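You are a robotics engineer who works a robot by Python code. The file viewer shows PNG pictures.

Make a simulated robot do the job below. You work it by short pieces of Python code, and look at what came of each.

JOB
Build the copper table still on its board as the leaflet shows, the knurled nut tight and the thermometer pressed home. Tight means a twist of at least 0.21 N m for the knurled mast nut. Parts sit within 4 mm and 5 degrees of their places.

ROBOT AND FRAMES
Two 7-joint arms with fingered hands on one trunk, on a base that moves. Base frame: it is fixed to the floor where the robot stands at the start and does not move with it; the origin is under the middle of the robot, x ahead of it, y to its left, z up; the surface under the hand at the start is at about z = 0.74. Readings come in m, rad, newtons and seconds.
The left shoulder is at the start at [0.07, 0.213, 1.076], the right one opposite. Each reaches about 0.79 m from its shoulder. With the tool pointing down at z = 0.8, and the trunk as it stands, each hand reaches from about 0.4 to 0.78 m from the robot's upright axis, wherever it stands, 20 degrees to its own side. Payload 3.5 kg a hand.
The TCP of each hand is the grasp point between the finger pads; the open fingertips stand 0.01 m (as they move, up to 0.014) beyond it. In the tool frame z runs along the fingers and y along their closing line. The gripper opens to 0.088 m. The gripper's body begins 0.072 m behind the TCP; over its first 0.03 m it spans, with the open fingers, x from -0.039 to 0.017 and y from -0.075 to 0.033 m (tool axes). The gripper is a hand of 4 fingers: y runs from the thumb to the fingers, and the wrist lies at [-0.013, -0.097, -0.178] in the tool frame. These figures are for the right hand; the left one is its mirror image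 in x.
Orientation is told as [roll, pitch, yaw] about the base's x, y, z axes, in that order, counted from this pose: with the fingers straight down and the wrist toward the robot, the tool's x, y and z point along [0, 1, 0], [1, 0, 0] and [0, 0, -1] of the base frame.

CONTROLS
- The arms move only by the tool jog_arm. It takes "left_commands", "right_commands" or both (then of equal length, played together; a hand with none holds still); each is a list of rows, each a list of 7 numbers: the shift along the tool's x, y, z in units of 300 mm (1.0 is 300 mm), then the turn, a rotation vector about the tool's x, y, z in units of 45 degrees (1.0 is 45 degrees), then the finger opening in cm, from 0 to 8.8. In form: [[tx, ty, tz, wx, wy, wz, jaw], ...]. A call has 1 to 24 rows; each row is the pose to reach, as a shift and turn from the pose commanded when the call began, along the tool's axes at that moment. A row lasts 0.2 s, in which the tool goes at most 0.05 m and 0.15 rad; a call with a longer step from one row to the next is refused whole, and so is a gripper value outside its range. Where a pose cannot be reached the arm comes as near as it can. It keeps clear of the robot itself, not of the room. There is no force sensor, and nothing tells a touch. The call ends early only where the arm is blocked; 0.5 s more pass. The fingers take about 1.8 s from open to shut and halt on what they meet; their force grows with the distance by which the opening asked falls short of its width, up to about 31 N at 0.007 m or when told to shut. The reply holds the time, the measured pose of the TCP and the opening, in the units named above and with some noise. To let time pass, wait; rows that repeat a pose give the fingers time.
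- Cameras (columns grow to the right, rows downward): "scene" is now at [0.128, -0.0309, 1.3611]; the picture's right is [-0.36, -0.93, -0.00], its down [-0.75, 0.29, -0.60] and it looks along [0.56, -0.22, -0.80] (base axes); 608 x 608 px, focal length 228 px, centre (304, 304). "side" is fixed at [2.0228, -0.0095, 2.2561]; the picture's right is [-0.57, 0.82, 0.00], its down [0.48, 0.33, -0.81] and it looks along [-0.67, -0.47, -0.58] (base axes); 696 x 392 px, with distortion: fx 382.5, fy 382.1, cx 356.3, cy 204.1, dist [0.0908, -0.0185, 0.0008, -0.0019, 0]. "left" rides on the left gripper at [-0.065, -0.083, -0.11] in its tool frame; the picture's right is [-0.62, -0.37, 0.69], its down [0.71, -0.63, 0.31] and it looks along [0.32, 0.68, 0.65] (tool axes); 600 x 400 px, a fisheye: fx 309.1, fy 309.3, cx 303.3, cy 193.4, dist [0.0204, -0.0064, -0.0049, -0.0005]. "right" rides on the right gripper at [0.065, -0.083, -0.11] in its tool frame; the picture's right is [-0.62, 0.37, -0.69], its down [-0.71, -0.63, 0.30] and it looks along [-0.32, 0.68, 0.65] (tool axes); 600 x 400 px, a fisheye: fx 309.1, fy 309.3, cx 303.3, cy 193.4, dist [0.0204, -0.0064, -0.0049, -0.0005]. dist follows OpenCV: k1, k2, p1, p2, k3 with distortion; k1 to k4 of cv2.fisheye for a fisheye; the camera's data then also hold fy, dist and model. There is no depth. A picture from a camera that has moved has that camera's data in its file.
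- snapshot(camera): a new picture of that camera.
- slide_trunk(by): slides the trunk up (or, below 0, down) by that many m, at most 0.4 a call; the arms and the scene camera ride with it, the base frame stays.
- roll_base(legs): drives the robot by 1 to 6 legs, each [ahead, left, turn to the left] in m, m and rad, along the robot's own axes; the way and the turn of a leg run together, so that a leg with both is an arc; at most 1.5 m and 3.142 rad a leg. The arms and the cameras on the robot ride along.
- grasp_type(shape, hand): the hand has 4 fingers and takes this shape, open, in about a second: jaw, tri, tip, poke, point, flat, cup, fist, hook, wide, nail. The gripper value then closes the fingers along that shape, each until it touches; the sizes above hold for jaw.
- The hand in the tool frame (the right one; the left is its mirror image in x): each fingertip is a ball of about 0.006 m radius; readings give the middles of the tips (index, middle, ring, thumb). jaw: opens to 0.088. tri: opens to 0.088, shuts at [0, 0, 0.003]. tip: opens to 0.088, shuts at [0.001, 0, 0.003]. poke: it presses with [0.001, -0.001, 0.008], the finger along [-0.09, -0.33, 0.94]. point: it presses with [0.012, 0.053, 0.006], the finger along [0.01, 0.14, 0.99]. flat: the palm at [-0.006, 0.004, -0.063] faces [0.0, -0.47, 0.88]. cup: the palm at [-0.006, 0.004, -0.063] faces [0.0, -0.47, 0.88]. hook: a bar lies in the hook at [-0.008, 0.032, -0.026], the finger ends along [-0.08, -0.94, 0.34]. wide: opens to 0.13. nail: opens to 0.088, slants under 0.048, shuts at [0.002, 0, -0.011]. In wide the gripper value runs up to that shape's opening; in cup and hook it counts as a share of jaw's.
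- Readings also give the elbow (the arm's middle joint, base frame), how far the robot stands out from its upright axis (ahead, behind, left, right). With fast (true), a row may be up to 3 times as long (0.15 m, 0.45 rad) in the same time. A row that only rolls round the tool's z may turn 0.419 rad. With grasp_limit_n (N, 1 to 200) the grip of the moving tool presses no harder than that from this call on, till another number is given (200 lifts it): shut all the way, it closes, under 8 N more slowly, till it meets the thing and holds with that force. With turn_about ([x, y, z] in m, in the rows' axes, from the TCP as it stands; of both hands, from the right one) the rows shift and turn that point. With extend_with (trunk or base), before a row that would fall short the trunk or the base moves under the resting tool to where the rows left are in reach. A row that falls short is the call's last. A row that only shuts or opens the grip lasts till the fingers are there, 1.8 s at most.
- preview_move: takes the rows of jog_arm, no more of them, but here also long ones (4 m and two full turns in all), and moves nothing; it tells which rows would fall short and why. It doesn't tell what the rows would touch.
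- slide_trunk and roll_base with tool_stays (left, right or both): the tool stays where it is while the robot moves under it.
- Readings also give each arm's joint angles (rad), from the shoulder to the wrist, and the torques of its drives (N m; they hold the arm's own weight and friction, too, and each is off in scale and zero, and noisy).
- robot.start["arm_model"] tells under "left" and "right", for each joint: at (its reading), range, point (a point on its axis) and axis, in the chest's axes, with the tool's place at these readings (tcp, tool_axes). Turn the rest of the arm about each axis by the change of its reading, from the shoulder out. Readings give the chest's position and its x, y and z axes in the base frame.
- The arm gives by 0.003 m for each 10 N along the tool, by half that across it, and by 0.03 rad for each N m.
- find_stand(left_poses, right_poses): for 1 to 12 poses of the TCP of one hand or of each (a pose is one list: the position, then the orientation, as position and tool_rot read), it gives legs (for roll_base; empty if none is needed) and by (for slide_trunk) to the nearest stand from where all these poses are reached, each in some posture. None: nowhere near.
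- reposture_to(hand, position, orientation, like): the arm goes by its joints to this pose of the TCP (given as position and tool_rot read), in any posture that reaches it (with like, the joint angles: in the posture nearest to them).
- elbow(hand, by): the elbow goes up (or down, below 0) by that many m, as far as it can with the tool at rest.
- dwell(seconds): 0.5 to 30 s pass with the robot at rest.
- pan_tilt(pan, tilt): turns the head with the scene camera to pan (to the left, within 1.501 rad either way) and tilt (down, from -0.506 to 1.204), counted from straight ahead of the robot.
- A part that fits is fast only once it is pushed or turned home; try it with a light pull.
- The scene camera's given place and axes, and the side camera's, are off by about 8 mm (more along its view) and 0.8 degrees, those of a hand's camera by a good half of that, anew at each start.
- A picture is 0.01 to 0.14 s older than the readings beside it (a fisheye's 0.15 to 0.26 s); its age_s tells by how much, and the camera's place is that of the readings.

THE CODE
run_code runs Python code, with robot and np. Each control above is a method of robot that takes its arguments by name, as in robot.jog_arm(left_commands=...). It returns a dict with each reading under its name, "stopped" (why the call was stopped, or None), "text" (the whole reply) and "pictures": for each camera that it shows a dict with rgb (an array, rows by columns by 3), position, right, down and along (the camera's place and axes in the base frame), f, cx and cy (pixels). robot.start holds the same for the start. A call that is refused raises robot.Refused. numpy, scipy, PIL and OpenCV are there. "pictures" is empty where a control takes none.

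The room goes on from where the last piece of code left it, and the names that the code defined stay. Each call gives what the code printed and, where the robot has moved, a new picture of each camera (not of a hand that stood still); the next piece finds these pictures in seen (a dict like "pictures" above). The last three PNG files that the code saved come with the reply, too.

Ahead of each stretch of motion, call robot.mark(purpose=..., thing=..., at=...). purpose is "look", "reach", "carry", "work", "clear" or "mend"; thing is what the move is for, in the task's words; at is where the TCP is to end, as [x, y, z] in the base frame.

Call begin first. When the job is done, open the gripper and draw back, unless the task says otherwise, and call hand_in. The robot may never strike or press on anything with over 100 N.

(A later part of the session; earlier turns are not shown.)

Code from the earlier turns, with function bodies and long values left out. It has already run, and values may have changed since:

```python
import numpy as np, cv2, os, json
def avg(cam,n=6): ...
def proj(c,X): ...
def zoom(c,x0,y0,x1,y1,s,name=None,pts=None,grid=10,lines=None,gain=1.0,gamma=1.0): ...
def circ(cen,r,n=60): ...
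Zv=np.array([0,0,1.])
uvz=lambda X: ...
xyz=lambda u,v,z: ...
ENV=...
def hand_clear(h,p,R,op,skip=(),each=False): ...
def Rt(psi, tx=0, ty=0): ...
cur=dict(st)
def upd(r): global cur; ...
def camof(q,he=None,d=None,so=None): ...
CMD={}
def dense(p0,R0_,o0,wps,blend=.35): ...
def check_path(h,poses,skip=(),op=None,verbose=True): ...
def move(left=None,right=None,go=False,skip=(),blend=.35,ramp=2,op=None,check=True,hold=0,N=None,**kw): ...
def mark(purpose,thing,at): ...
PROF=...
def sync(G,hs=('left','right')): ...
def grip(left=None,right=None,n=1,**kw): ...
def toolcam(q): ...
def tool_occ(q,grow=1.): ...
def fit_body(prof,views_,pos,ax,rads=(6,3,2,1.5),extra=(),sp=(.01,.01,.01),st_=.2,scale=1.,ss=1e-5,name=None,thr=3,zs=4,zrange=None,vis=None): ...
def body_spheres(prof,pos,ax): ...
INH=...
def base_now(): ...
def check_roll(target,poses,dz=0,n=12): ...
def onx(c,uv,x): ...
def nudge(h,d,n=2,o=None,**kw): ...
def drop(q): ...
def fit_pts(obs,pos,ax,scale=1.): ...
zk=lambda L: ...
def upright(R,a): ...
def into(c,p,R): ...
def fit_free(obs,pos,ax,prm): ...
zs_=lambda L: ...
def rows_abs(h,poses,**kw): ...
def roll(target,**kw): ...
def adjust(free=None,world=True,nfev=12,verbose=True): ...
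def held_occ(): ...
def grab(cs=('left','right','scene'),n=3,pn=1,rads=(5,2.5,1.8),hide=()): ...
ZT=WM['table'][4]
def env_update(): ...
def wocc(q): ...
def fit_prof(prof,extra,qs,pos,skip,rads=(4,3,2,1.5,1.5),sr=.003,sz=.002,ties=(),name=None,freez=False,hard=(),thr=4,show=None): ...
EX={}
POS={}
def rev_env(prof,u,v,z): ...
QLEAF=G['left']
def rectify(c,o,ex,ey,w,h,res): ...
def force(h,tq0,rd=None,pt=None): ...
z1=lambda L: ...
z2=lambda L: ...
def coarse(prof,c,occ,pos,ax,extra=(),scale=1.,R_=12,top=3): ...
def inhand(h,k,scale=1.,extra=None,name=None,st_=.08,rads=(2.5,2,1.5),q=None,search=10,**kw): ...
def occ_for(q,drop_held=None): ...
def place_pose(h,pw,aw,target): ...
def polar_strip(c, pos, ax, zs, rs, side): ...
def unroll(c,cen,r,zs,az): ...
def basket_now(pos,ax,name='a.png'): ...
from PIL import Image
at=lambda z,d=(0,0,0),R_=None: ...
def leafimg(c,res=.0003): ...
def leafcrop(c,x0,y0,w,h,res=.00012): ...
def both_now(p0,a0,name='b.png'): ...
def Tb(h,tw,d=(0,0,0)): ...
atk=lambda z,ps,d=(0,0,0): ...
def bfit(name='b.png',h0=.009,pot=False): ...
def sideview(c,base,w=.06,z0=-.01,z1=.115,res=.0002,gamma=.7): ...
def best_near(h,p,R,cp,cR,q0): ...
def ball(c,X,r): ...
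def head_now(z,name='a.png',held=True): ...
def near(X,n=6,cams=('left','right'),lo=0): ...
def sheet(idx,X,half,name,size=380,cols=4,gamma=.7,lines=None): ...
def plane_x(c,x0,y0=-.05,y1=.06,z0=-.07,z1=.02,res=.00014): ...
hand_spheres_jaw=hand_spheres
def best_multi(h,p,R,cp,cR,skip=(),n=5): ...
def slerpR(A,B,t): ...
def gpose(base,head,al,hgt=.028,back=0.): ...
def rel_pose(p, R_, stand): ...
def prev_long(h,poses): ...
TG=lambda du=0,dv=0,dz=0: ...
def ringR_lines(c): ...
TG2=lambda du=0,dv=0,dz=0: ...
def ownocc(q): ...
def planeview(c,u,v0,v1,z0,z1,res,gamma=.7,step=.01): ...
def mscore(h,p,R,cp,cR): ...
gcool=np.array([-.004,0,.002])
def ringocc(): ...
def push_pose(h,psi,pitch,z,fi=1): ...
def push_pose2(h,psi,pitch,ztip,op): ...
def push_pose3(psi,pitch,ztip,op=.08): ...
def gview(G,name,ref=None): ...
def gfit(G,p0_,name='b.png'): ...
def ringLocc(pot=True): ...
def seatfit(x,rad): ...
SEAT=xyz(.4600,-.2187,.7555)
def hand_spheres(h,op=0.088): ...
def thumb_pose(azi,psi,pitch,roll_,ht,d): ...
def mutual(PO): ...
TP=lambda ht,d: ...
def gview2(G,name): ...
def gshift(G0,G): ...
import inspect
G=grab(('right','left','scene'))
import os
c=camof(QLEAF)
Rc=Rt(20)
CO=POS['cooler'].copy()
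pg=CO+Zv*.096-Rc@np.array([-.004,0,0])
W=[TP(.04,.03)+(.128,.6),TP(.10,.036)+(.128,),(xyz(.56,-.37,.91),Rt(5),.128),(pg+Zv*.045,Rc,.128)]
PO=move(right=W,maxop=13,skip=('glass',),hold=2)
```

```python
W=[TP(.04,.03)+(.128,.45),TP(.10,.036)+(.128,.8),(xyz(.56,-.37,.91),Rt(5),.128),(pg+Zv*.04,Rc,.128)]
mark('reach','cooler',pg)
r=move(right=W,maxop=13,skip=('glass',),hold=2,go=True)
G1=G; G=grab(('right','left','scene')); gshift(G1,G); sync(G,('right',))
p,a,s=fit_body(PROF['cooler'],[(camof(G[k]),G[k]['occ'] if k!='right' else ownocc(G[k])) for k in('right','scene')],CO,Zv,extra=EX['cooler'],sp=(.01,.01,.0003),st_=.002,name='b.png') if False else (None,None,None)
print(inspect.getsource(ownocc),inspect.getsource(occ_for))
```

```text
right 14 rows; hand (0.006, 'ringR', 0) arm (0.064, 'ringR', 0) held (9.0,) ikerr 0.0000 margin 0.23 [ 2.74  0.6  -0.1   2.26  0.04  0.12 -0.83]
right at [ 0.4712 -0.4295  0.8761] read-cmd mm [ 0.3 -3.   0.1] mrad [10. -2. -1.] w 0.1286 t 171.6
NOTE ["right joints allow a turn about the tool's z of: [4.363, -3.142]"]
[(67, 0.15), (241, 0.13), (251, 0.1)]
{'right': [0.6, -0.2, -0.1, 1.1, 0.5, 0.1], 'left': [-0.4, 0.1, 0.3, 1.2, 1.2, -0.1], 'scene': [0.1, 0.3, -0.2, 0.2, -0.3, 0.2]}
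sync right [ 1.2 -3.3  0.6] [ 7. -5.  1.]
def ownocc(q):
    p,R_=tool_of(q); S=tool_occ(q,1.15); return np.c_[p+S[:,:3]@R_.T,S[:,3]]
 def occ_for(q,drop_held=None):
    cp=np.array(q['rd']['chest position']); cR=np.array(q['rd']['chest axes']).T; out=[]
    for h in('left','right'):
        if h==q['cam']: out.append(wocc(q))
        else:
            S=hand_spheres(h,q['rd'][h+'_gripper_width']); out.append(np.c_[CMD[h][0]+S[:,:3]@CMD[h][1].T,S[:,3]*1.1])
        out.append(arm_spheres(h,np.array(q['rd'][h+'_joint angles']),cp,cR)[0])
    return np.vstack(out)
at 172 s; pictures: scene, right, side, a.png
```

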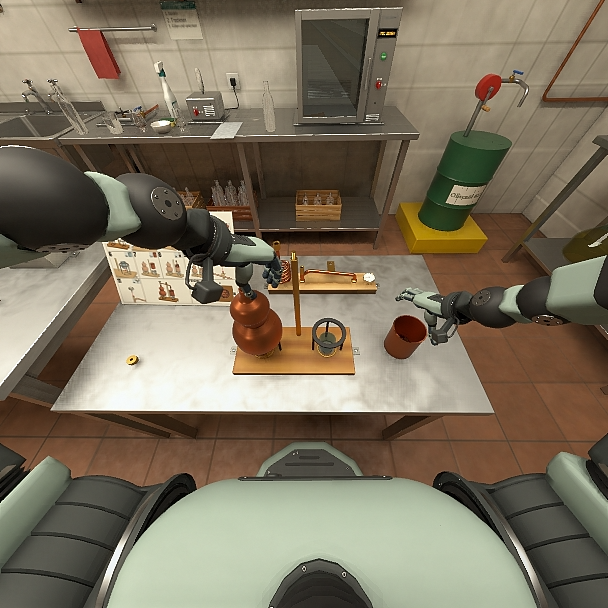

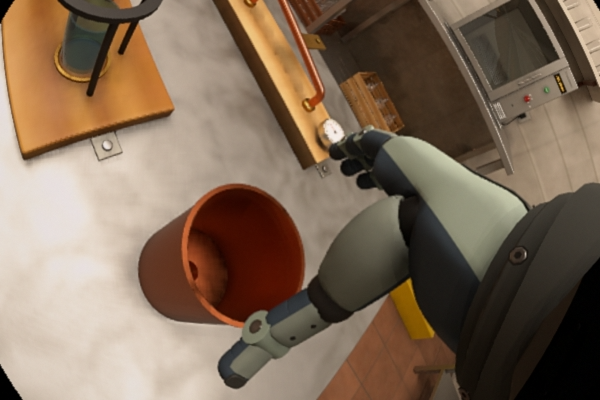

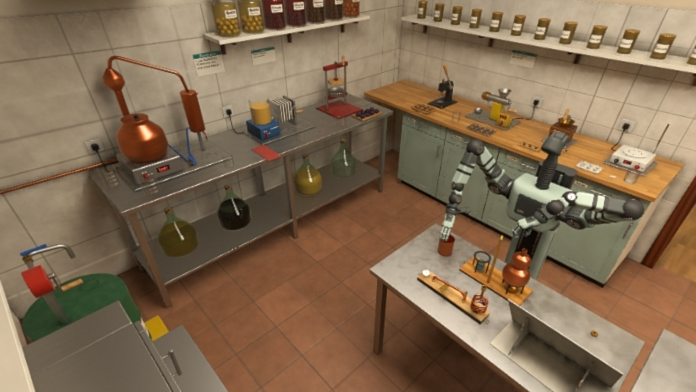

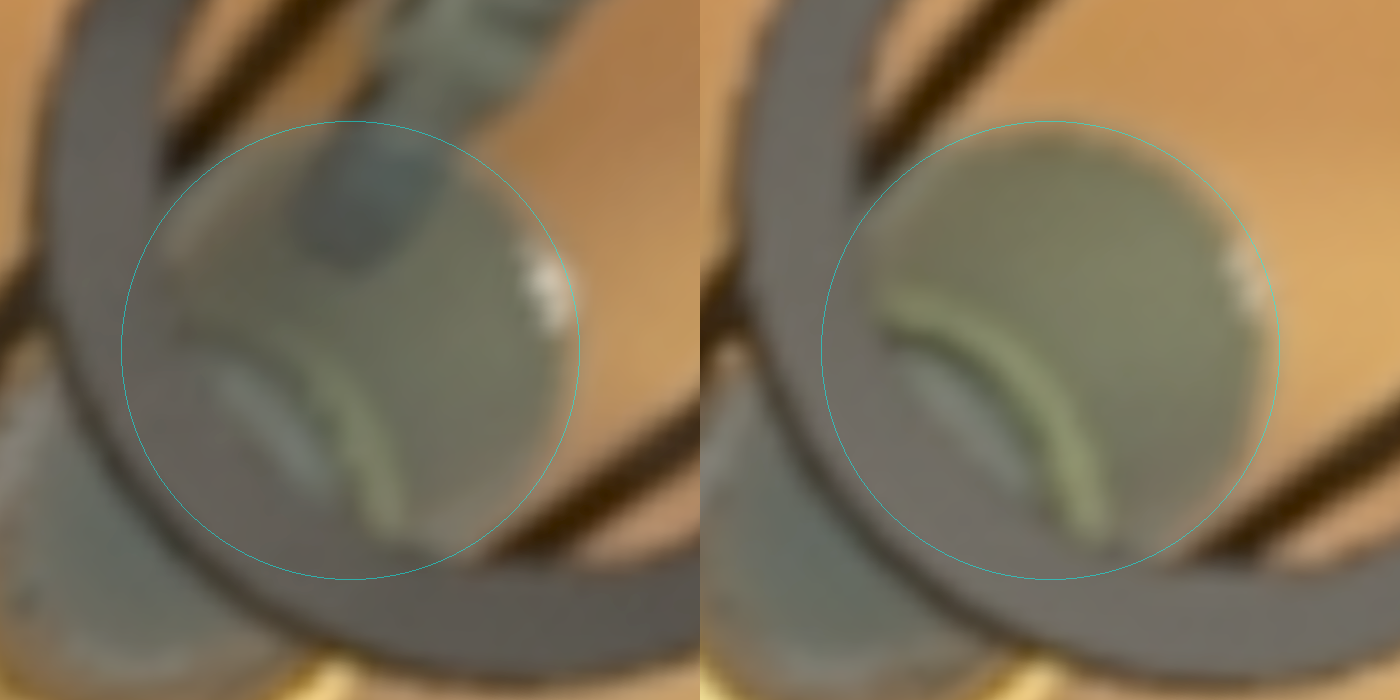

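```python
p,a,s=fit_body(PROF['cooler'],[(camof(G['right']),ownocc(G['right'])),(camof(G['scene']),occ_for(G['scene']))],CO,Zv,extra=EX['cooler'],sp=(.01,.01,.0003),st_=.002,name='b.png')
print(uvz(p),a); CO=p.copy()
c=camof(G['right']); Ls=[proj(c,SEAT+circ([0,0,z],r_)) for r_,z in PROF['glass']]; m=np.vstack(Ls).mean(0)
zoom(c,m[0]-60,0,m[0]+80,110,8,lines=Ls,grid=0,gamma=.6).save('a.png')
```

```text
fit n [330, 115] med 0.13 px sd mm [0.1 0.1 0.1] deg [0. 0.] scale 1.000
[ 0.47182806 -0.4333697   0.74065126] [-0.00421522  0.00225504  0.99998857]
at 172 s; pictures: b.png, a.png
```

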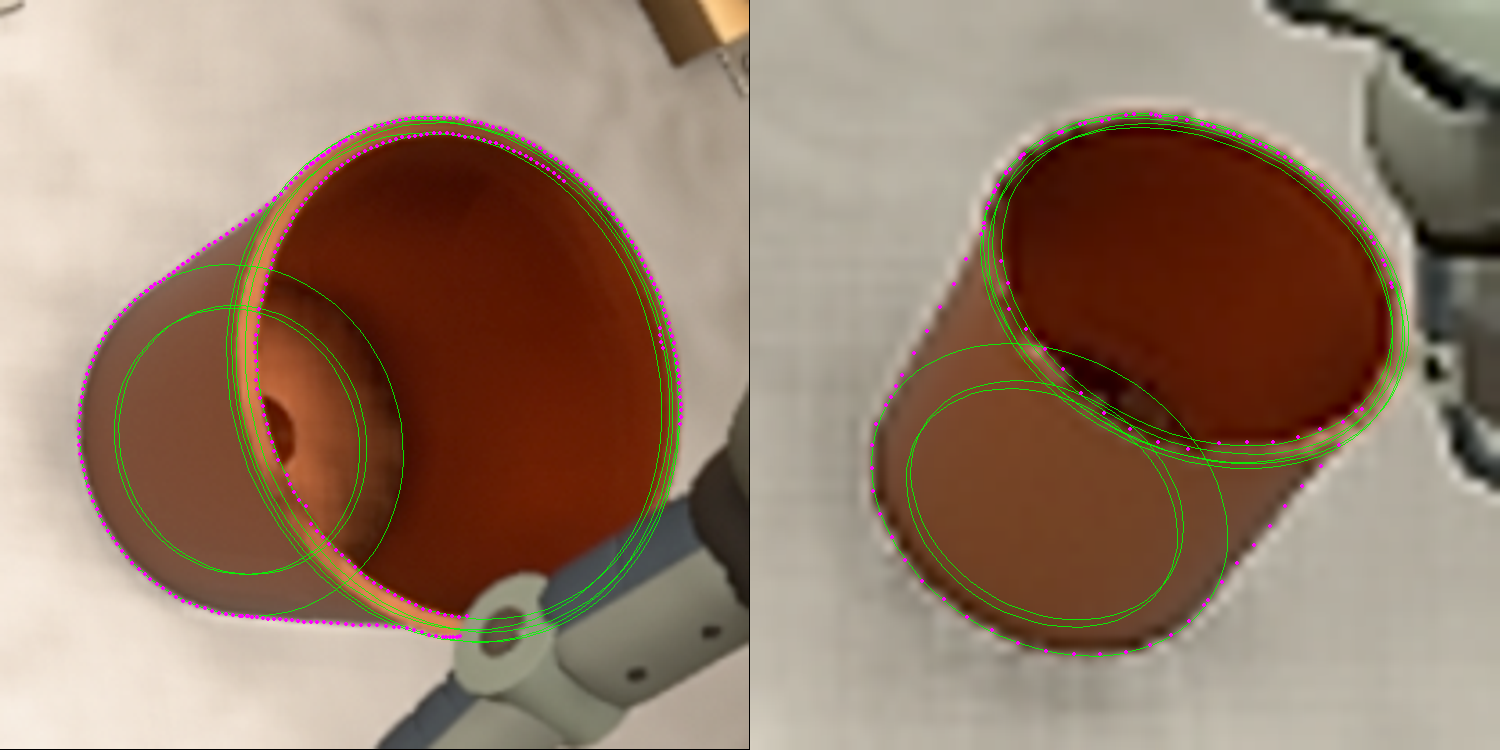

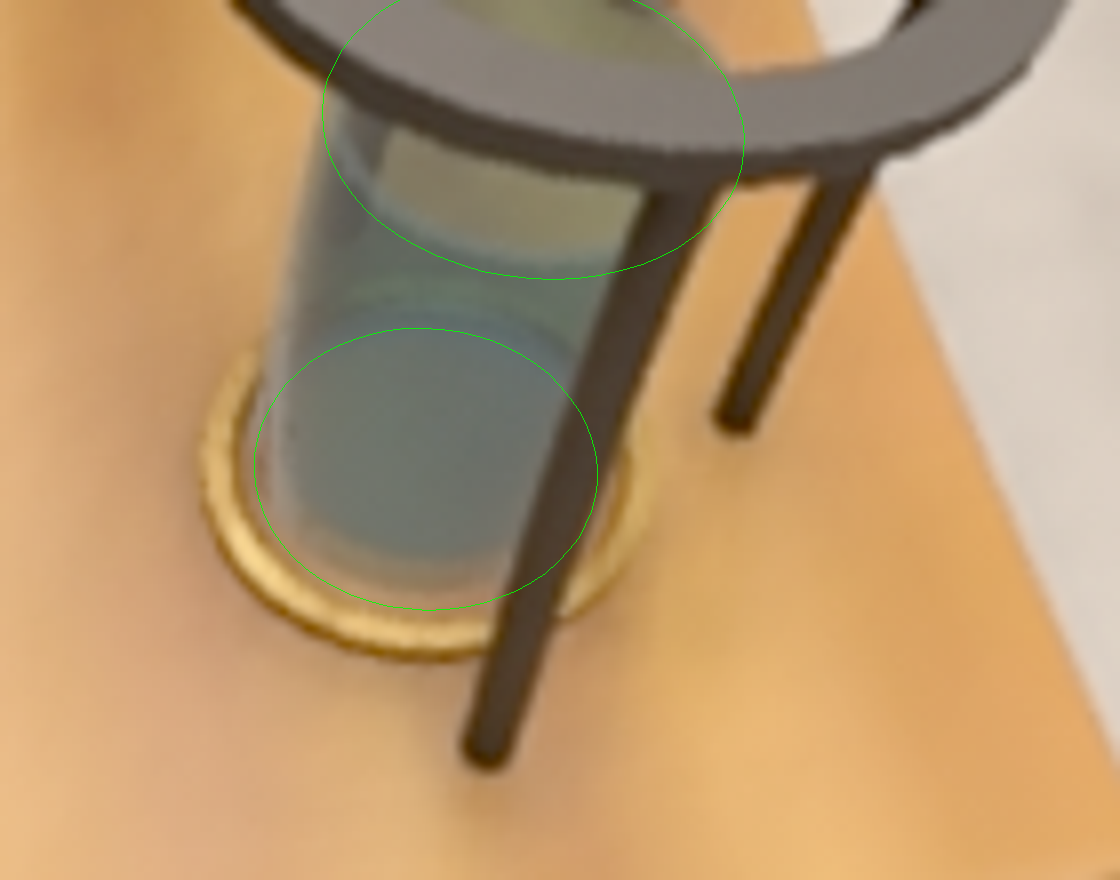

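```python
CO[2]=ZT
pg=CO+Zv*.0975-Rc@np.array([-.004,0,0])
mark('reach','cooler',pg)
r=move(right=[(pg+Zv*.012,Rc,.116,.5),(pg,Rc,.104,.3)],maxop=13,skip=('cooler',),go=True)
tq0=np.array(cur['right_joint torques'])
r=grip(right=.06,grasp_limit_n=12)
Image.fromarray(avg('right',3)['rgb']).resize((1200,800)).save('a.png')
```

```text
right 5 rows; hand (0.094, 'table', 4) arm (0.239, 'table', 4) held (9.0,) ikerr 0.0000 margin 0.26 [ 2.56  0.42 -0.24  2.25 -0.26  0.23 -0.83]
right at [ 0.4705 -0.4296  0.8376] read-cmd mm [ 0.7  0.9 -0.5] mrad [-1.  7. -0.] w 0.1041 t 173.8
NOTE ["right joints allow a turn about the tool's z of: [4.363, -3.142]"]
right w 0.0874 [[0.0049, 0.0503, 0.0029], [-0.009, 0.0472, 0.0037], [-0.0228, 0.0439, 0.0002], [-0.0003, -0.0497, 0.0009]] [-1.4  1.1  1.2] t 174.9
[]
at 175 s; pictures: scene, right, side, a.png
```

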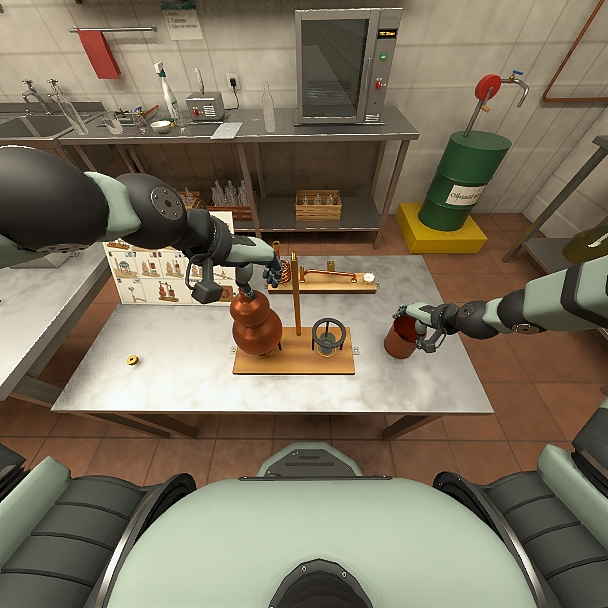

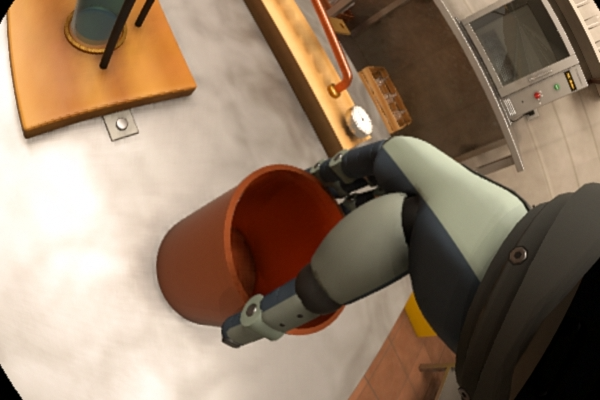

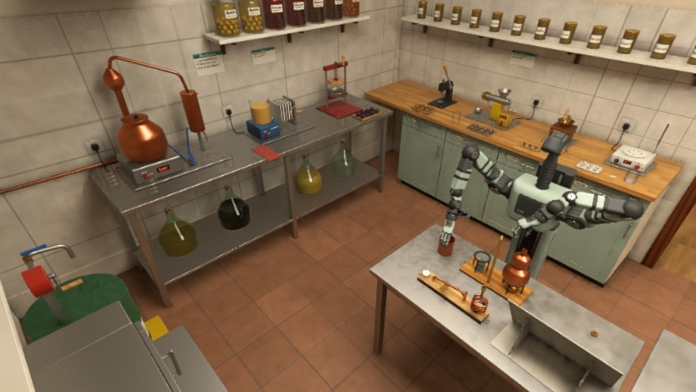

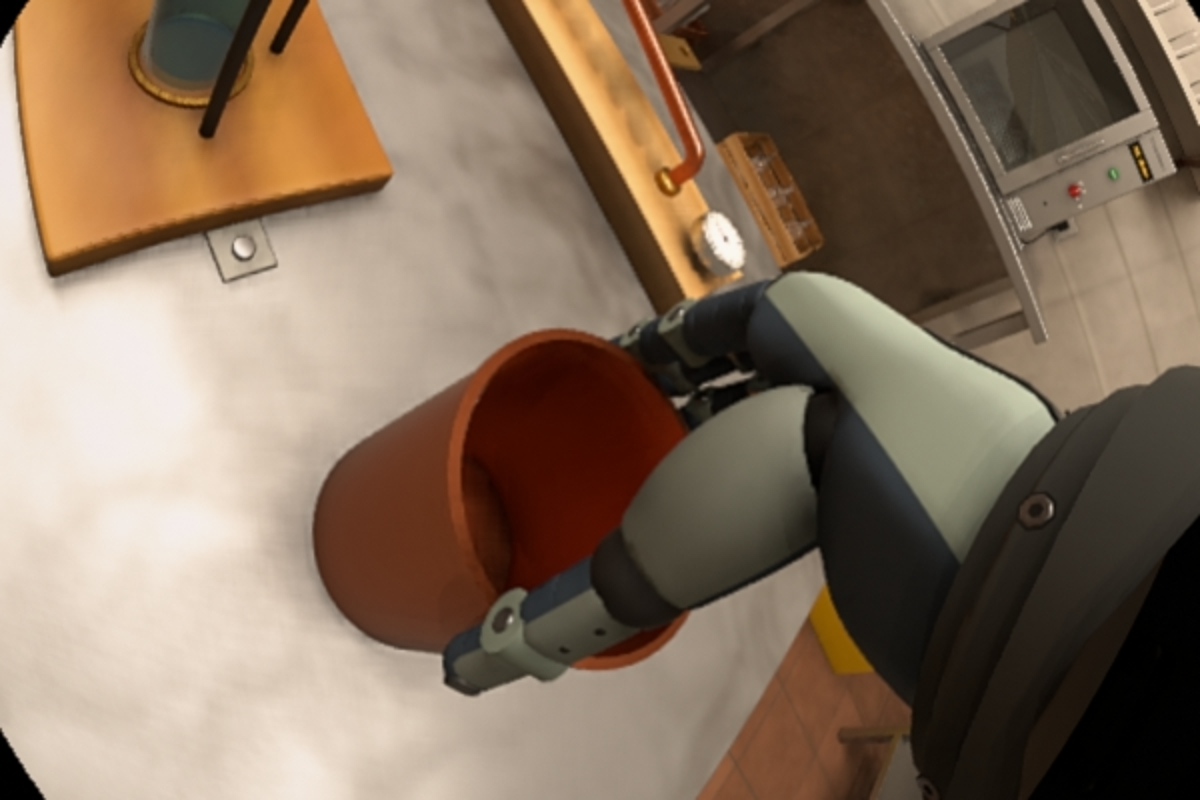

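```python
p0,R0_=CMD['right']; INH['right']=(R0_.T@(CO-p0),R0_.T@Zv)
inhand('right','cooler',search=0,rads=(4,2,1.5))
RR=xyz(.4599,-.2193,.843)
mark('carry','cooler',RR+Zv*.0975)
tq1=np.array(cur['right_joint torques'])
r=move(right=[(p0+Zv*.02,R0_,.06,.25)],skip=('cooler',),go=True,hold=2,op=.088)
inhand('right','cooler',search=0,rads=(5,2.5,1.5),name='a.png'); print(cur['right_fingertips'],force('right',tq0))
```

```text
fit n [370] med 0.16 px sd mm [0.1 0.1 0.1] deg [0. 0.] scale 1.000
  cooler in hand [-0.0045 -0.0005  0.0968] [ 0.003 -0.012 -1.   ] moved 1.0 mm w 0.0874
right 6 rows; hand (0.091, 'table', 0) arm (0.242, 'table', 0) held (9.0,) ikerr 0.0000 margin 0.26 [ 2.63  0.4  -0.24  2.25 -0.24  0.18 -0.79]
right at [ 0.4705 -0.4296  0.8576] read-cmd mm [-1.5  0.7 -1.2] mrad [ 0.  8. -0.] w 0.0797 t 176.5
NOTE ["right joints allow a turn about the tool's z of: [4.363, -3.142]"]
  fit n [268] med 0.27 px sd mm [0.1 0.1 0.1] deg [0.1 0. ] scale 1.000
  cooler in hand [-0.0067 -0.0061  0.0985] [ 0.02   0.042 -0.999] moved 6.3 mm w 0.0797
[[0.006, 0.0477, 0.0031], [-0.009, 0.0473, 0.0027], [-0.0238, 0.0439, 0.0007], [0.0001, -0.048, 0.0019]] [-3.5 -0.9  2. ]
at 177 s; pictures: scene, right, side, a.png
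```

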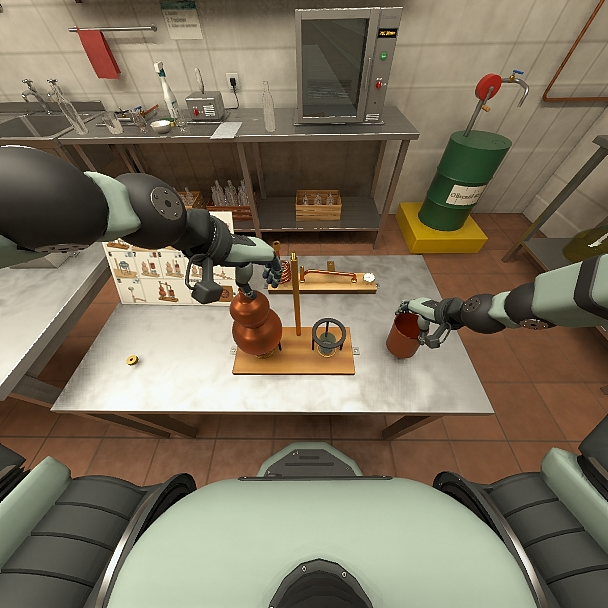

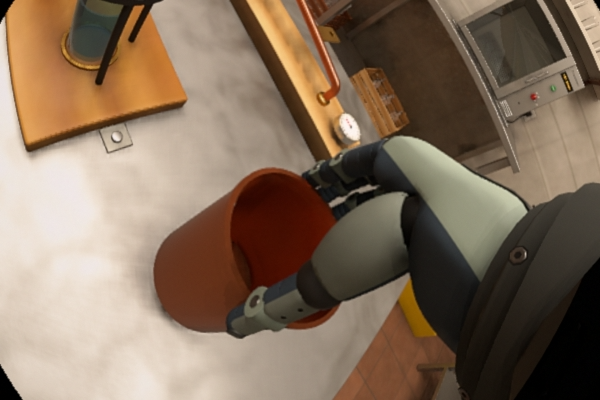

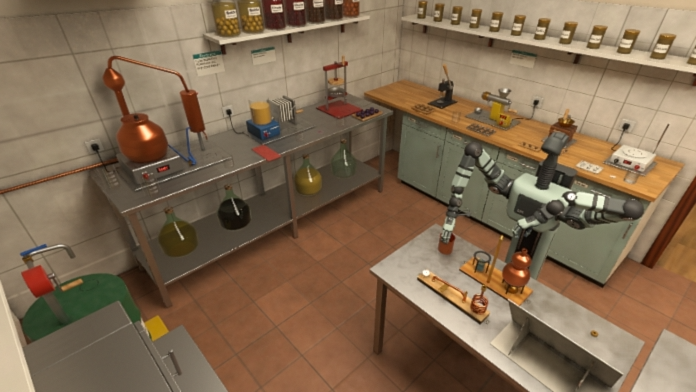

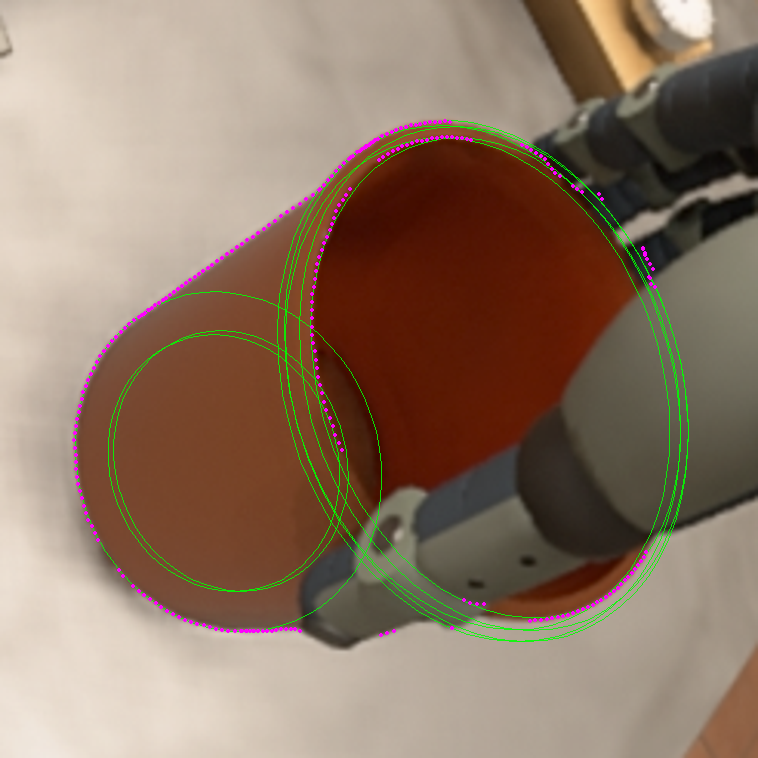

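```python
G=grab(('right','scene'))
q=G['right']; c=toolcam(q); best=[]
for dz in(.002,.005,.008):
  for ty in(0,.04,.08):
    a0=np.array([0,ty,-1.]);a0/=np.linalg.norm(a0); top=np.array([-.004,0,-.009+dz]); 
    p,a,s=fit_body(PROF['cooler'],[(c,tool_occ(q))],top-a0*.106,a0,extra=EX['cooler'],rads=(5,2.5,1.5),st_=.08); print(np.round(p,4),np.round(a,3),np.round(p+a*.106,4))
print(cur['right_fingertips'],cur['right_gripper_width'])
Image.fromarray(camof(q)['rgb'][130:380,120:420]).resize((1200,1000),Image.BICUBIC).save('a.png')
```

```text
[(45, 0.09), (248, 0.12)]
{'right': [0.7, -0.0, -0.2, 0.5, 0.5, 0.3], 'scene': [0.1, 0.2, -0.1, 0.1, -0.3, 0.2]}
  fit n [329] med 0.18 px sd mm [0.1 0.1 0.1] deg [0. 0.] scale 1.000
[-0.0073 -0.0059  0.1024] [ 0.023  0.071 -0.997] [-0.0049  0.0017 -0.0033]
  fit n [330] med 0.18 px sd mm [0.1 0.1 0.1] deg [0. 0.] scale 1.000
[-0.0073 -0.0059  0.1024] [ 0.023  0.071 -0.997] [-0.0049  0.0017 -0.0033]
  fit n [327] med 0.18 px sd mm [0.1 0.1 0.1] deg [0. 0.] scale 1.000
[-0.0073 -0.0059  0.1024] [ 0.023  0.071 -0.997] [-0.0049  0.0017 -0.0033]
  fit n [329] med 0.18 px sd mm [0.1 0.1 0.1] deg [0. 0.] scale 1.000
[-0.0073 -0.0059  0.1024] [ 0.023  0.071 -0.997] [-0.0049  0.0017 -0.0033]
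  fit n [328] med 0.18 px sd mm [0.1 0.1 0.1] deg [0. 0.] scale 1.000
[-0.0073 -0.0059  0.1024] [ 0.023  0.071 -0.997] [-0.0049  0.0017 -0.0033]
  fit n [328] med 0.18 px sd mm [0.1 0.1 0.1] deg [0. 0.] scale 1.000
[-0.0073 -0.0059  0.1024] [ 0.023  0.071 -0.997] [-0.0049  0.0017 -0.0033]
  fit n [328] med 0.18 px sd mm [0.1 0.1 0.1] deg [0. 0.] scale 1.000
[-0.0073 -0.0059  0.1024] [ 0.023  0.071 -0.997] [-0.0049  0.0017 -0.0033]
  fit n [330] med 0.18 px sd mm [0.1 0.1 0.1] deg [0. 0.] scale 1.000
[-0.0073 -0.0059  0.1024] [ 0.023  0.071 -0.997] [-0.0049  0.0017 -0.0033]
  fit n [328] med 0.18 px sd mm [0.1 0.1 0.1] deg [0. 0.] scale 1.000
[-0.0073 -0.0059  0.1024] [ 0.023  0.071 -0.997] [-0.0049  0.0017 -0.0033]
[[0.006, 0.0477, 0.0031], [-0.009, 0.0473, 0.0027], [-0.0238, 0.0439, 0.0007], [0.0001, -0.048, 0.0019]] 0.0797
at 177 s; pictures: a.png
```

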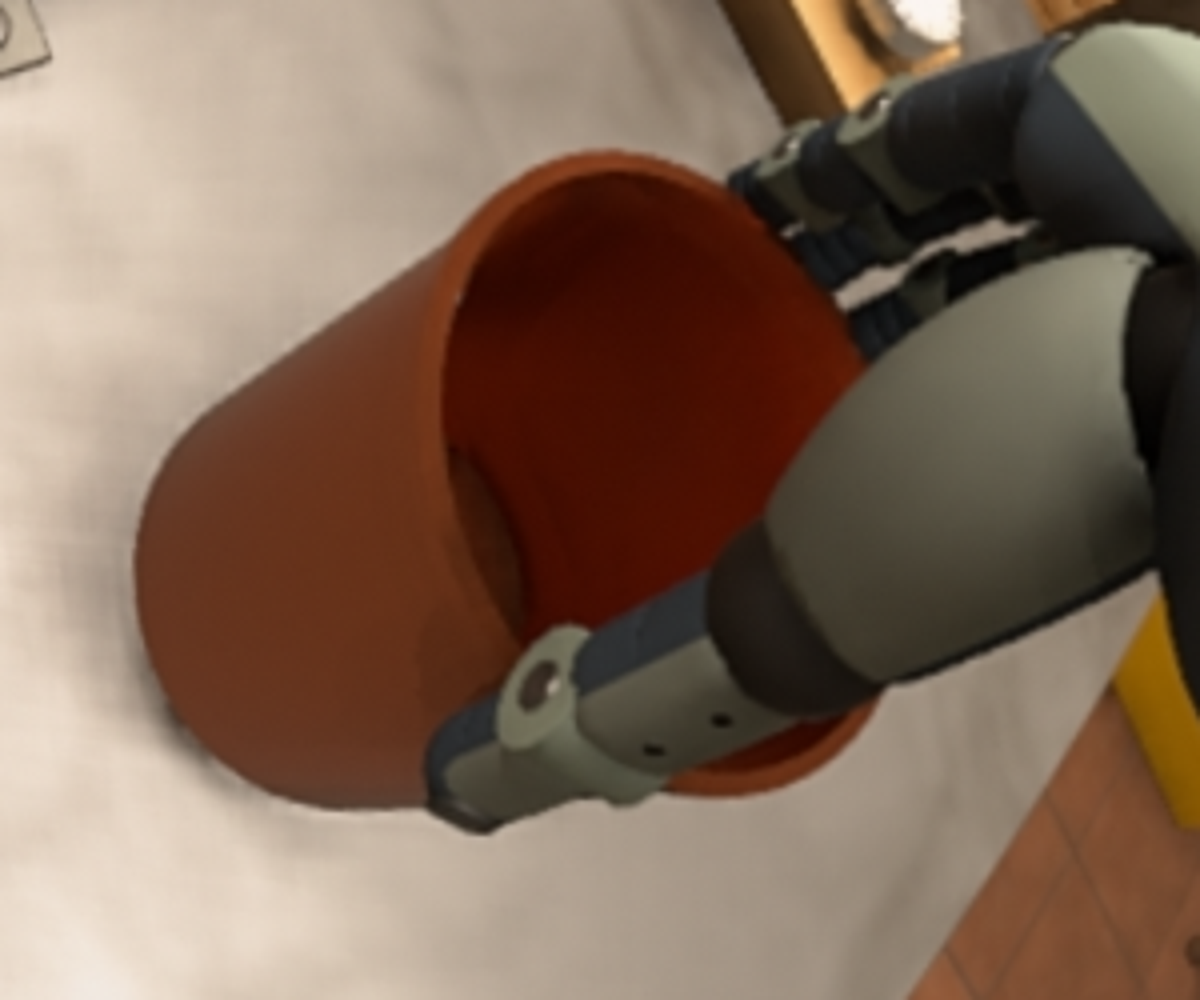

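```python
INH['right']=(p,a)
upd(robot.dwell(seconds=1.0))
inhand('right','cooler',search=0,rads=(4,2.5,1.5),name='a.png'); p,a=INH['right']; print(np.round(p+a*.106,4),cur['right_fingertips'],cur['t'])
```

```text
fit n [83] med 0.59 px sd mm [0.2 0.2 0.3] deg [0.1 0.1] scale 1.000
  cooler in hand [-0.008  -0.005   0.1022] [ 0.033  0.068 -0.997] moved 1.1 mm w 0.0452
[-0.0045  0.0022 -0.0035] [[0.0051, 0.0336, 0.0046], [-0.0093, 0.0339, 0.0033], [-0.0234, 0.0411, 0.001], [0.0007, -0.0237, 0.0034]] 177.5
at 178 s; pictures: scene, right, side, a.png
```

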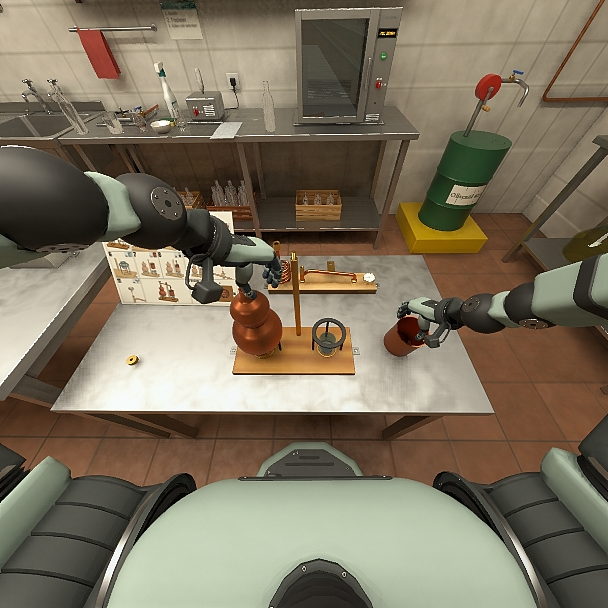

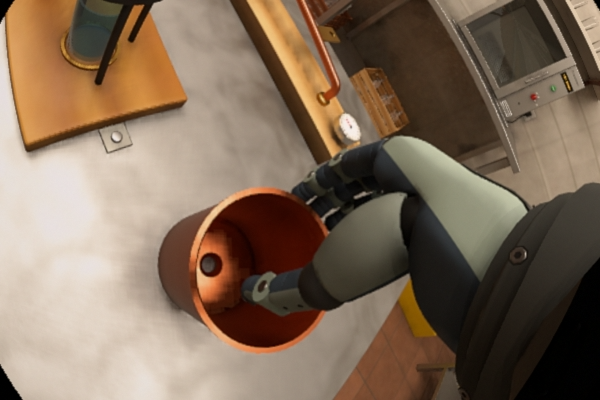

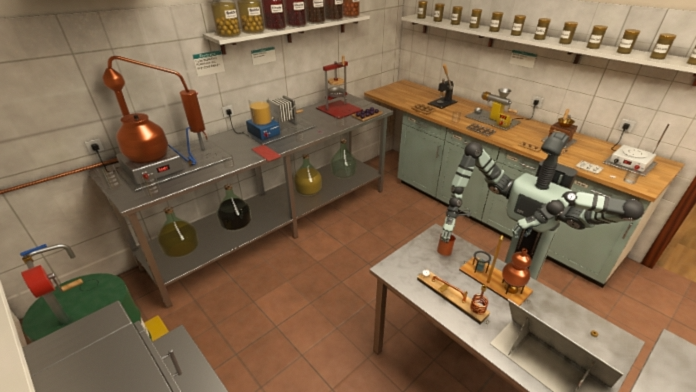

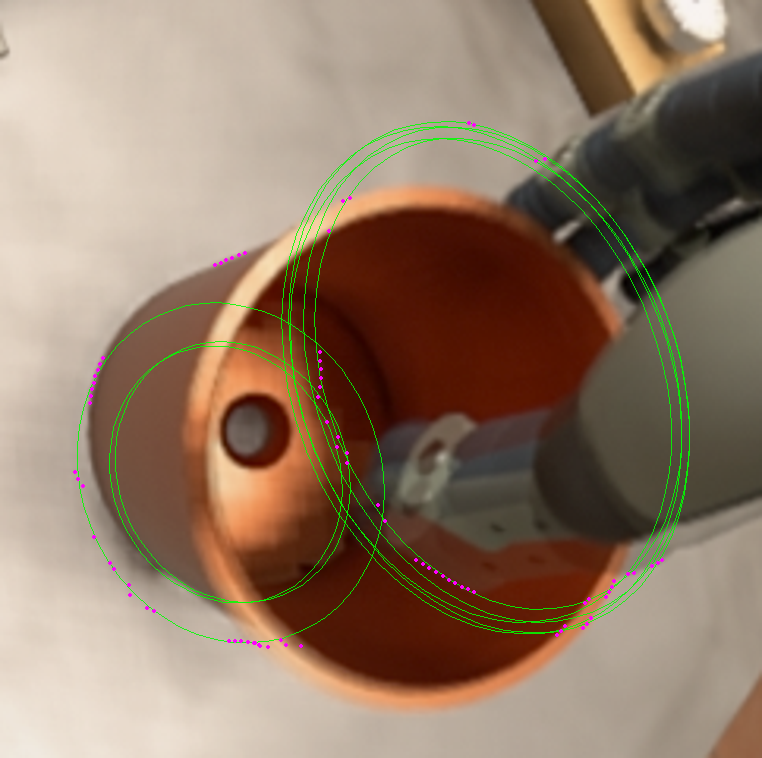

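```python
G=grab(('right','scene'))
q=G['right']; c=camof(q); V=[(c,ownocc(q)),(camof(G['scene']),occ_for(G['scene']))]
Rr=CMD['right'][1]
for t in(.05,.12,.2,.28):
    a0=Zv-Rr[:,1]*t; a0/=np.linalg.norm(a0)
    p,a,s=fit_body(PROF['cooler'],V,CO+Zv*t*.03,a0,extra=EX['cooler'],rads=(10,6,4,2.5,1.5),st_=.15,name='a.png' if t==.2 else None); print(np.round(uvz(p),4),np.round(uvz(a),3))
print(cur['t'],cur['right_fingertips'])
r=robot.snapshot(camera='right'); Image.fromarray(r['pictures']['right']['rgb'][130:380,120:420]).resize((1200,1000),Image.BICUBIC).save('b.png'); print(r['text'][:600])
```

```text
[(59, 0.09), (251, 0.11)]
{'right': [0.4, -0.8, -0.6, 0.2, -0.2, -0.2], 'scene': [-0.0, 0.3, -0.2, 0.2, -0.3, 0.1]}
  fit n [261, 64] med 0.24 px sd mm [0.1 0.1 0.1] deg [0.1 0.1] scale 1.000
[ 0.4812 -0.4302  0.7423] [-0.164 -0.057  0.985]
  fit n [388, 65] med 0.20 px sd mm [0.1 0.1 0.1] deg [0.  0.1] scale 1.000
[ 0.4799 -0.4301  0.7477] [-0.199 -0.057  0.978]
  fit n [267, 63] med 0.36 px sd mm [0.1 0.1 0.1] deg [0.1 0.1] scale 1.000
[ 0.4815 -0.4298  0.7426] [-0.187 -0.092  0.978]
  fit n [136, 41] med 0.40 px sd mm [0.2 0.1 0.2] deg [0.1 0.1] scale 1.000
[ 0.4827 -0.4295  0.7443] [-0.336 -0.109  0.936]
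177.5 [[0.0051, 0.0336, 0.0046], [-0.0093, 0.0339, 0.0033], [-0.0234, 0.0411, 0.001], [0.0007, -0.0237, 0.0034]]
taken
at 178 s; pictures: a.png, b.png
```

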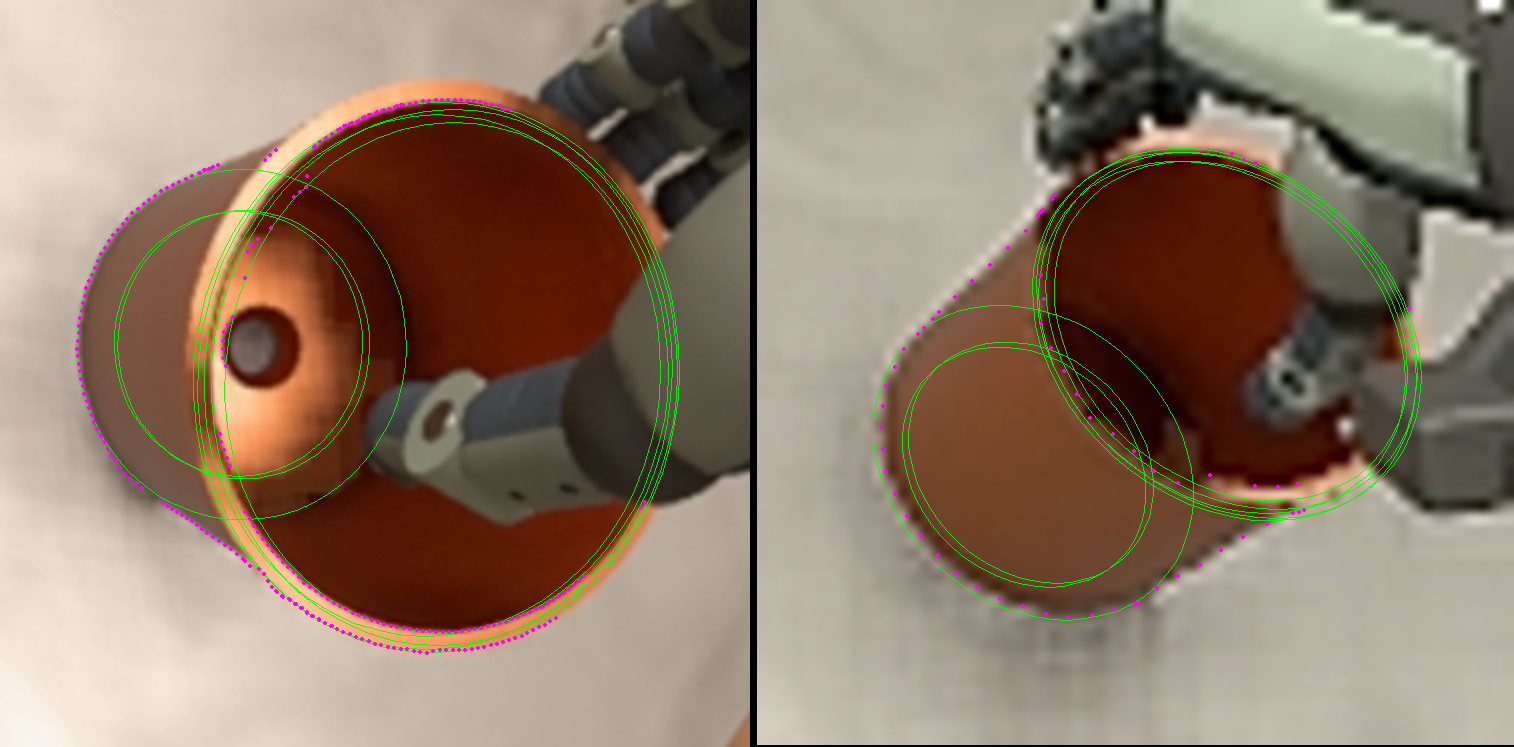

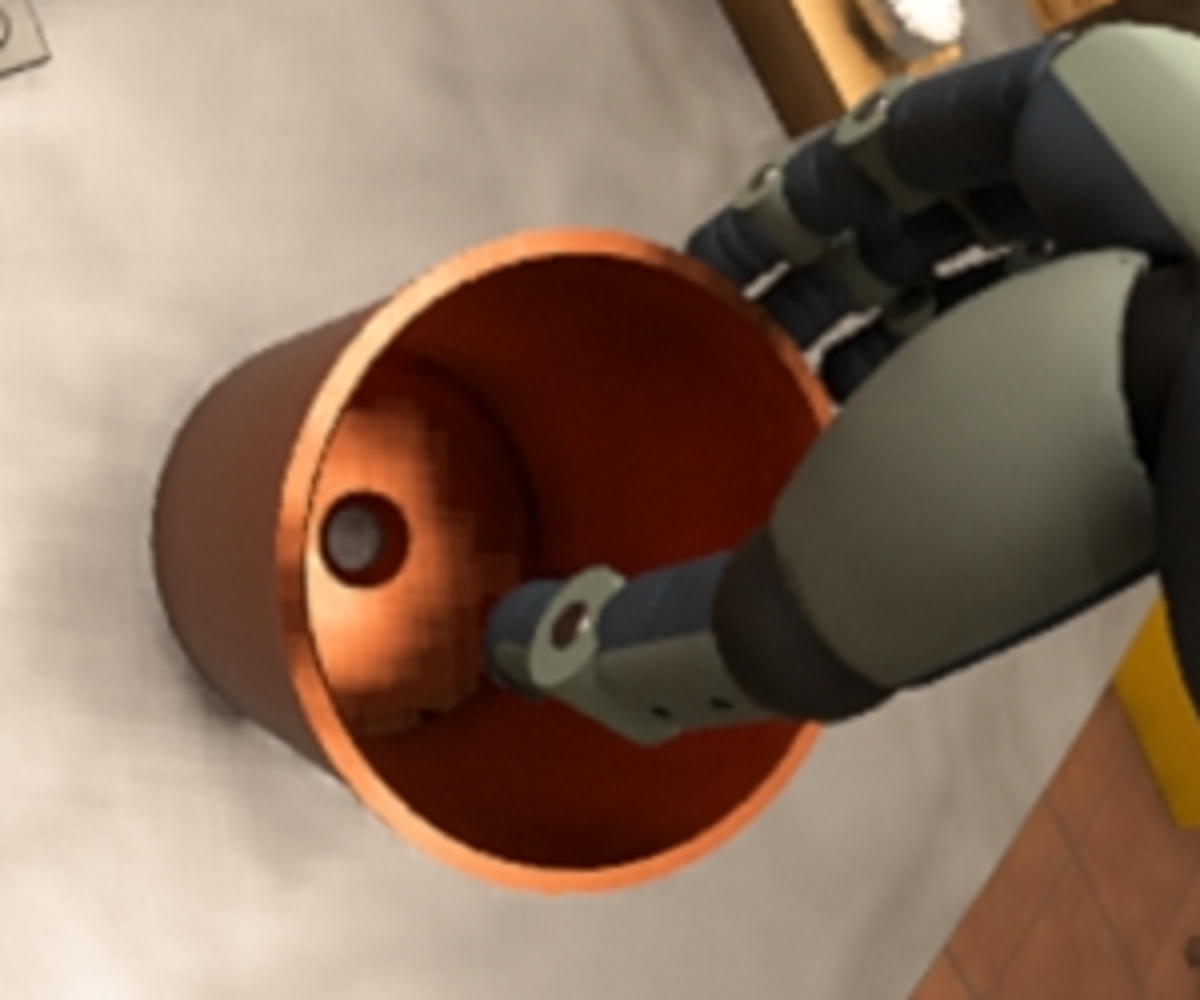

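```python
a0=Zv-Rr[:,1]*.12; a0/=np.linalg.norm(a0)
p,a,s=fit_body(PROF['cooler'],V,CO+Zv*.12*.03,a0,extra=EX['cooler'],rads=(10,6,4,2.5,1.5),st_=.15,name='a.png'); PT,AT=p,a
for o in(0.002,.03):
    S=hand_spheres_jaw('right',o); print(np.round(S[:16],4)[::1]); print(np.round(S[33:50],4))
```

```text
fit n [388, 65] med 0.20 px sd mm [0.1 0.1 0.1] deg [0.  0.1] scale 1.000
[[ 0.008   0.019  -0.062   0.0085]
 [ 0.0077  0.0204 -0.0548  0.0082]
 [ 0.0073  0.0217 -0.0476  0.0079]
 [ 0.007   0.0231 -0.0405  0.0076]
 [ 0.0067  0.0244 -0.0333  0.0073]
 [ 0.0064  0.0258 -0.0261  0.007 ]
 [ 0.0059  0.0232 -0.0198  0.0067]
 [ 0.0054  0.0207 -0.0134  0.0065]
 [ 0.005   0.0182 -0.0071  0.0062]
 [ 0.005   0.0126 -0.0021  0.0061]
 [ 0.005   0.007   0.003   0.006 ]
 [-0.01    0.019  -0.062   0.0085]
 [-0.0099  0.0204 -0.0548  0.0082]
 [-0.0098  0.0217 -0.0476  0.0079]
 [-0.0097  0.0231 -0.0405  0.0076]
 [-0.0096  0.0244 -0.0333  0.0073]]
[[ 0.     -0.014  -0.072   0.016 ]
 [ 0.0005 -0.0167 -0.0638  0.0144]
 [ 0.001  -0.0194 -0.0555  0.0128]
 [ 0.0015 -0.0221 -0.0472  0.0111]
 [ 0.002  -0.0248 -0.039   0.0095]
 [ 0.0018 -0.0232 -0.0322  0.0078]
 [ 0.0015 -0.0217 -0.0255  0.0075]
 [ 0.0012 -0.0201 -0.0188  0.0072]
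 [ 0.001  -0.0186 -0.012   0.007 ]
 [ 0.0005 -0.0128 -0.005   0.0066]
 [ 0.     -0.007   0.002   0.0062]
 [-0.024   0.016  -0.068   0.013 ]
 [-0.024   0.0007 -0.0787  0.0153]
 [-0.024  -0.0147 -0.0893  0.0177]
 [-0.024  -0.03   -0.1     0.02  ]
 [-0.01    0.016  -0.068   0.013 ]
 [-0.01    0.0007 -0.0787  0.0153]]
[[ 0.008   0.019  -0.062   0.0085]
 [ 0.0077  0.0212 -0.0552  0.0082]
 [ 0.0073  0.0234 -0.0483  0.0079]
 [ 0.007   0.0256 -0.0415  0.0076]
 [ 0.0067  0.0277 -0.0347  0.0073]
 [ 0.0064  0.0299 -0.0279  0.007 ]
 [ 0.0059  0.0291 -0.0214  0.0067]
 [ 0.0054  0.0282 -0.015   0.0065]
 [ 0.005   0.0274 -0.0085  0.0062]
 [ 0.005   0.0242 -0.0028  0.0061]
 [ 0.005   0.021   0.003   0.006 ]
 [-0.01    0.019  -0.062   0.0085]
 [-0.0099  0.0212 -0.0552  0.0082]
 [-0.0098  0.0234 -0.0483  0.0079]
 [-0.0097  0.0256 -0.0415  0.0076]
 [-0.0096  0.0277 -0.0347  0.0073]]
[[ 0.     -0.014  -0.072   0.016 ]
 [ 0.0005 -0.0176 -0.0638  0.0144]
 [ 0.001  -0.0211 -0.0555  0.0128]
 [ 0.0015 -0.0247 -0.0472  0.0111]
 [ 0.002  -0.0282 -0.039   0.0095]
 [ 0.0018 -0.0278 -0.0322  0.0078]
 [ 0.0015 -0.0274 -0.0255  0.0075]
 [ 0.0012 -0.027  -0.0188  0.0072]
 [ 0.001  -0.0265 -0.012   0.007 ]
 [ 0.0005 -0.0238 -0.005   0.0066]
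 [ 0.     -0.021   0.002   0.0062]
 [-0.024   0.016  -0.068   0.013 ]
 [-0.024   0.0007 -0.0787  0.0153]
 [-0.024  -0.0147 -0.0893  0.0177]
 [-0.024  -0.03   -0.1     0.02  ]
 [-0.01    0.016  -0.068   0.013 ]
 [-0.01    0.0007 -0.0787  0.0153]]
at 178 s; pictures: a.png
```

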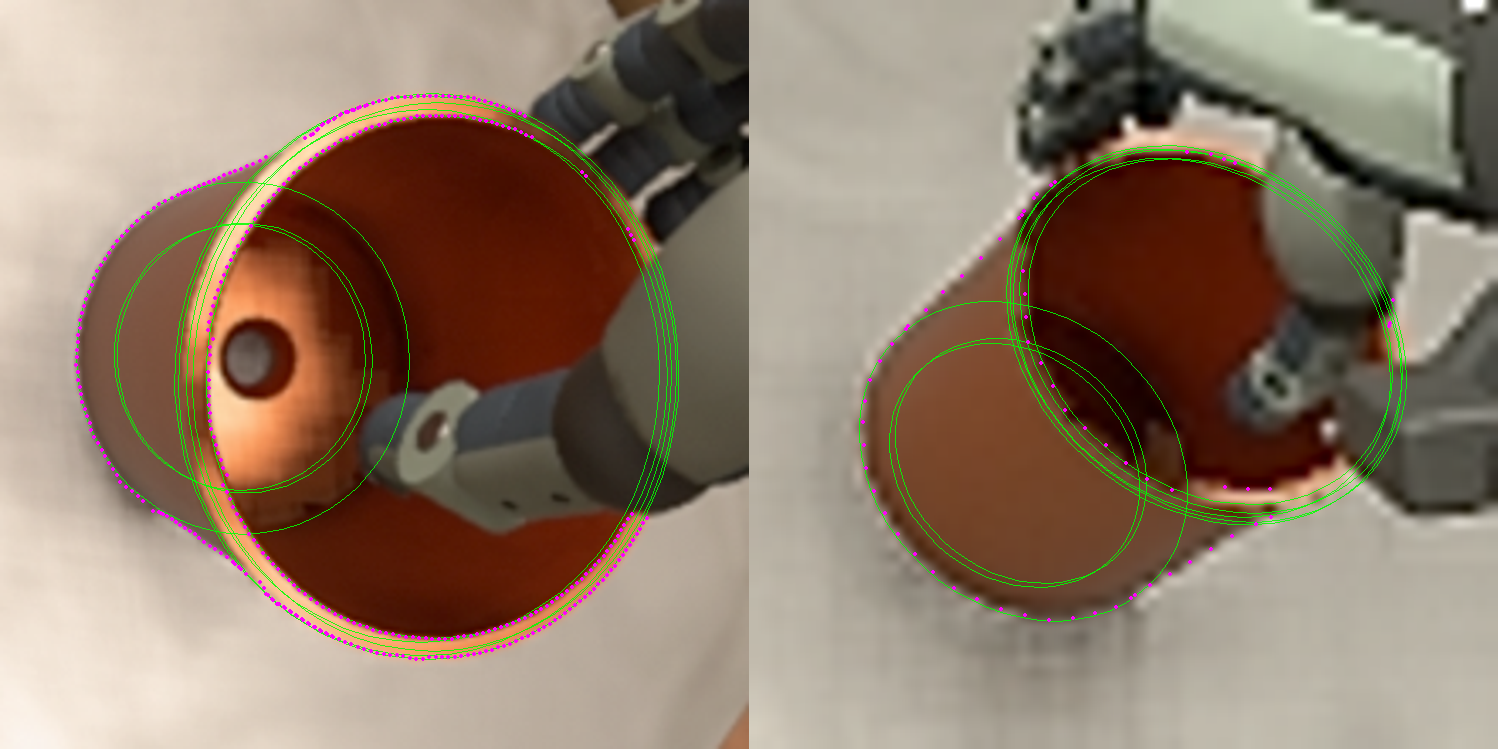

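```python
for t in(.0,.06,.12):
    a0=Zv-Rr[:,1]*t; a0/=np.linalg.norm(a0)
    p,a,s=fit_body(PROF['cooler'],V[1:],CO+Zv*t*.03+Rr[:,1]*.006,a0,extra=EX['cooler'],rads=(4,2.5,1.5),st_=.15,sp=(.01,.01,.002),name='a.png'); print(np.round(uvz(p),4),np.round(uvz(a),3))
print([ (k,G[k]['raw'].get('age_s')) for k in G],[l.get('age_s') for l in G['right']['raw']['all']],[l.get('age_s') for l in G['scene']['raw']['all']])
```

```text
fit n [62] med 0.13 px sd mm [0.8 1.  1.8] deg [0.4 0.4] scale 1.000
[ 0.4838 -0.4334  0.7405] [-0.182 -0.046  0.982]
  fit n [62] med 0.12 px sd mm [0.8 1.  1.8] deg [0.4 0.4] scale 1.000
[ 0.483  -0.4328  0.7424] [-0.183 -0.045  0.982]
  fit n [64] med 0.11 px sd mm [0.8 1.  1.8] deg [0.4 0.4] scale 1.000
[ 0.4823 -0.4323  0.7439] [-0.184 -0.044  0.982]
Traceback (most recent call last):
  File "code182", line 4, in <module>
    print([ (k,G[k]['raw'].get('age_s')) for k in G],[l.get('age_s') for l in G['right']['raw']['all']],[l.get('age_s') for l in G['scene']['raw']['all']])
                                                                              ~~~~~~~~~~~~~~~~~^^^^^^^
KeyError: 'all'
at 178 s; pictures: a.png
```

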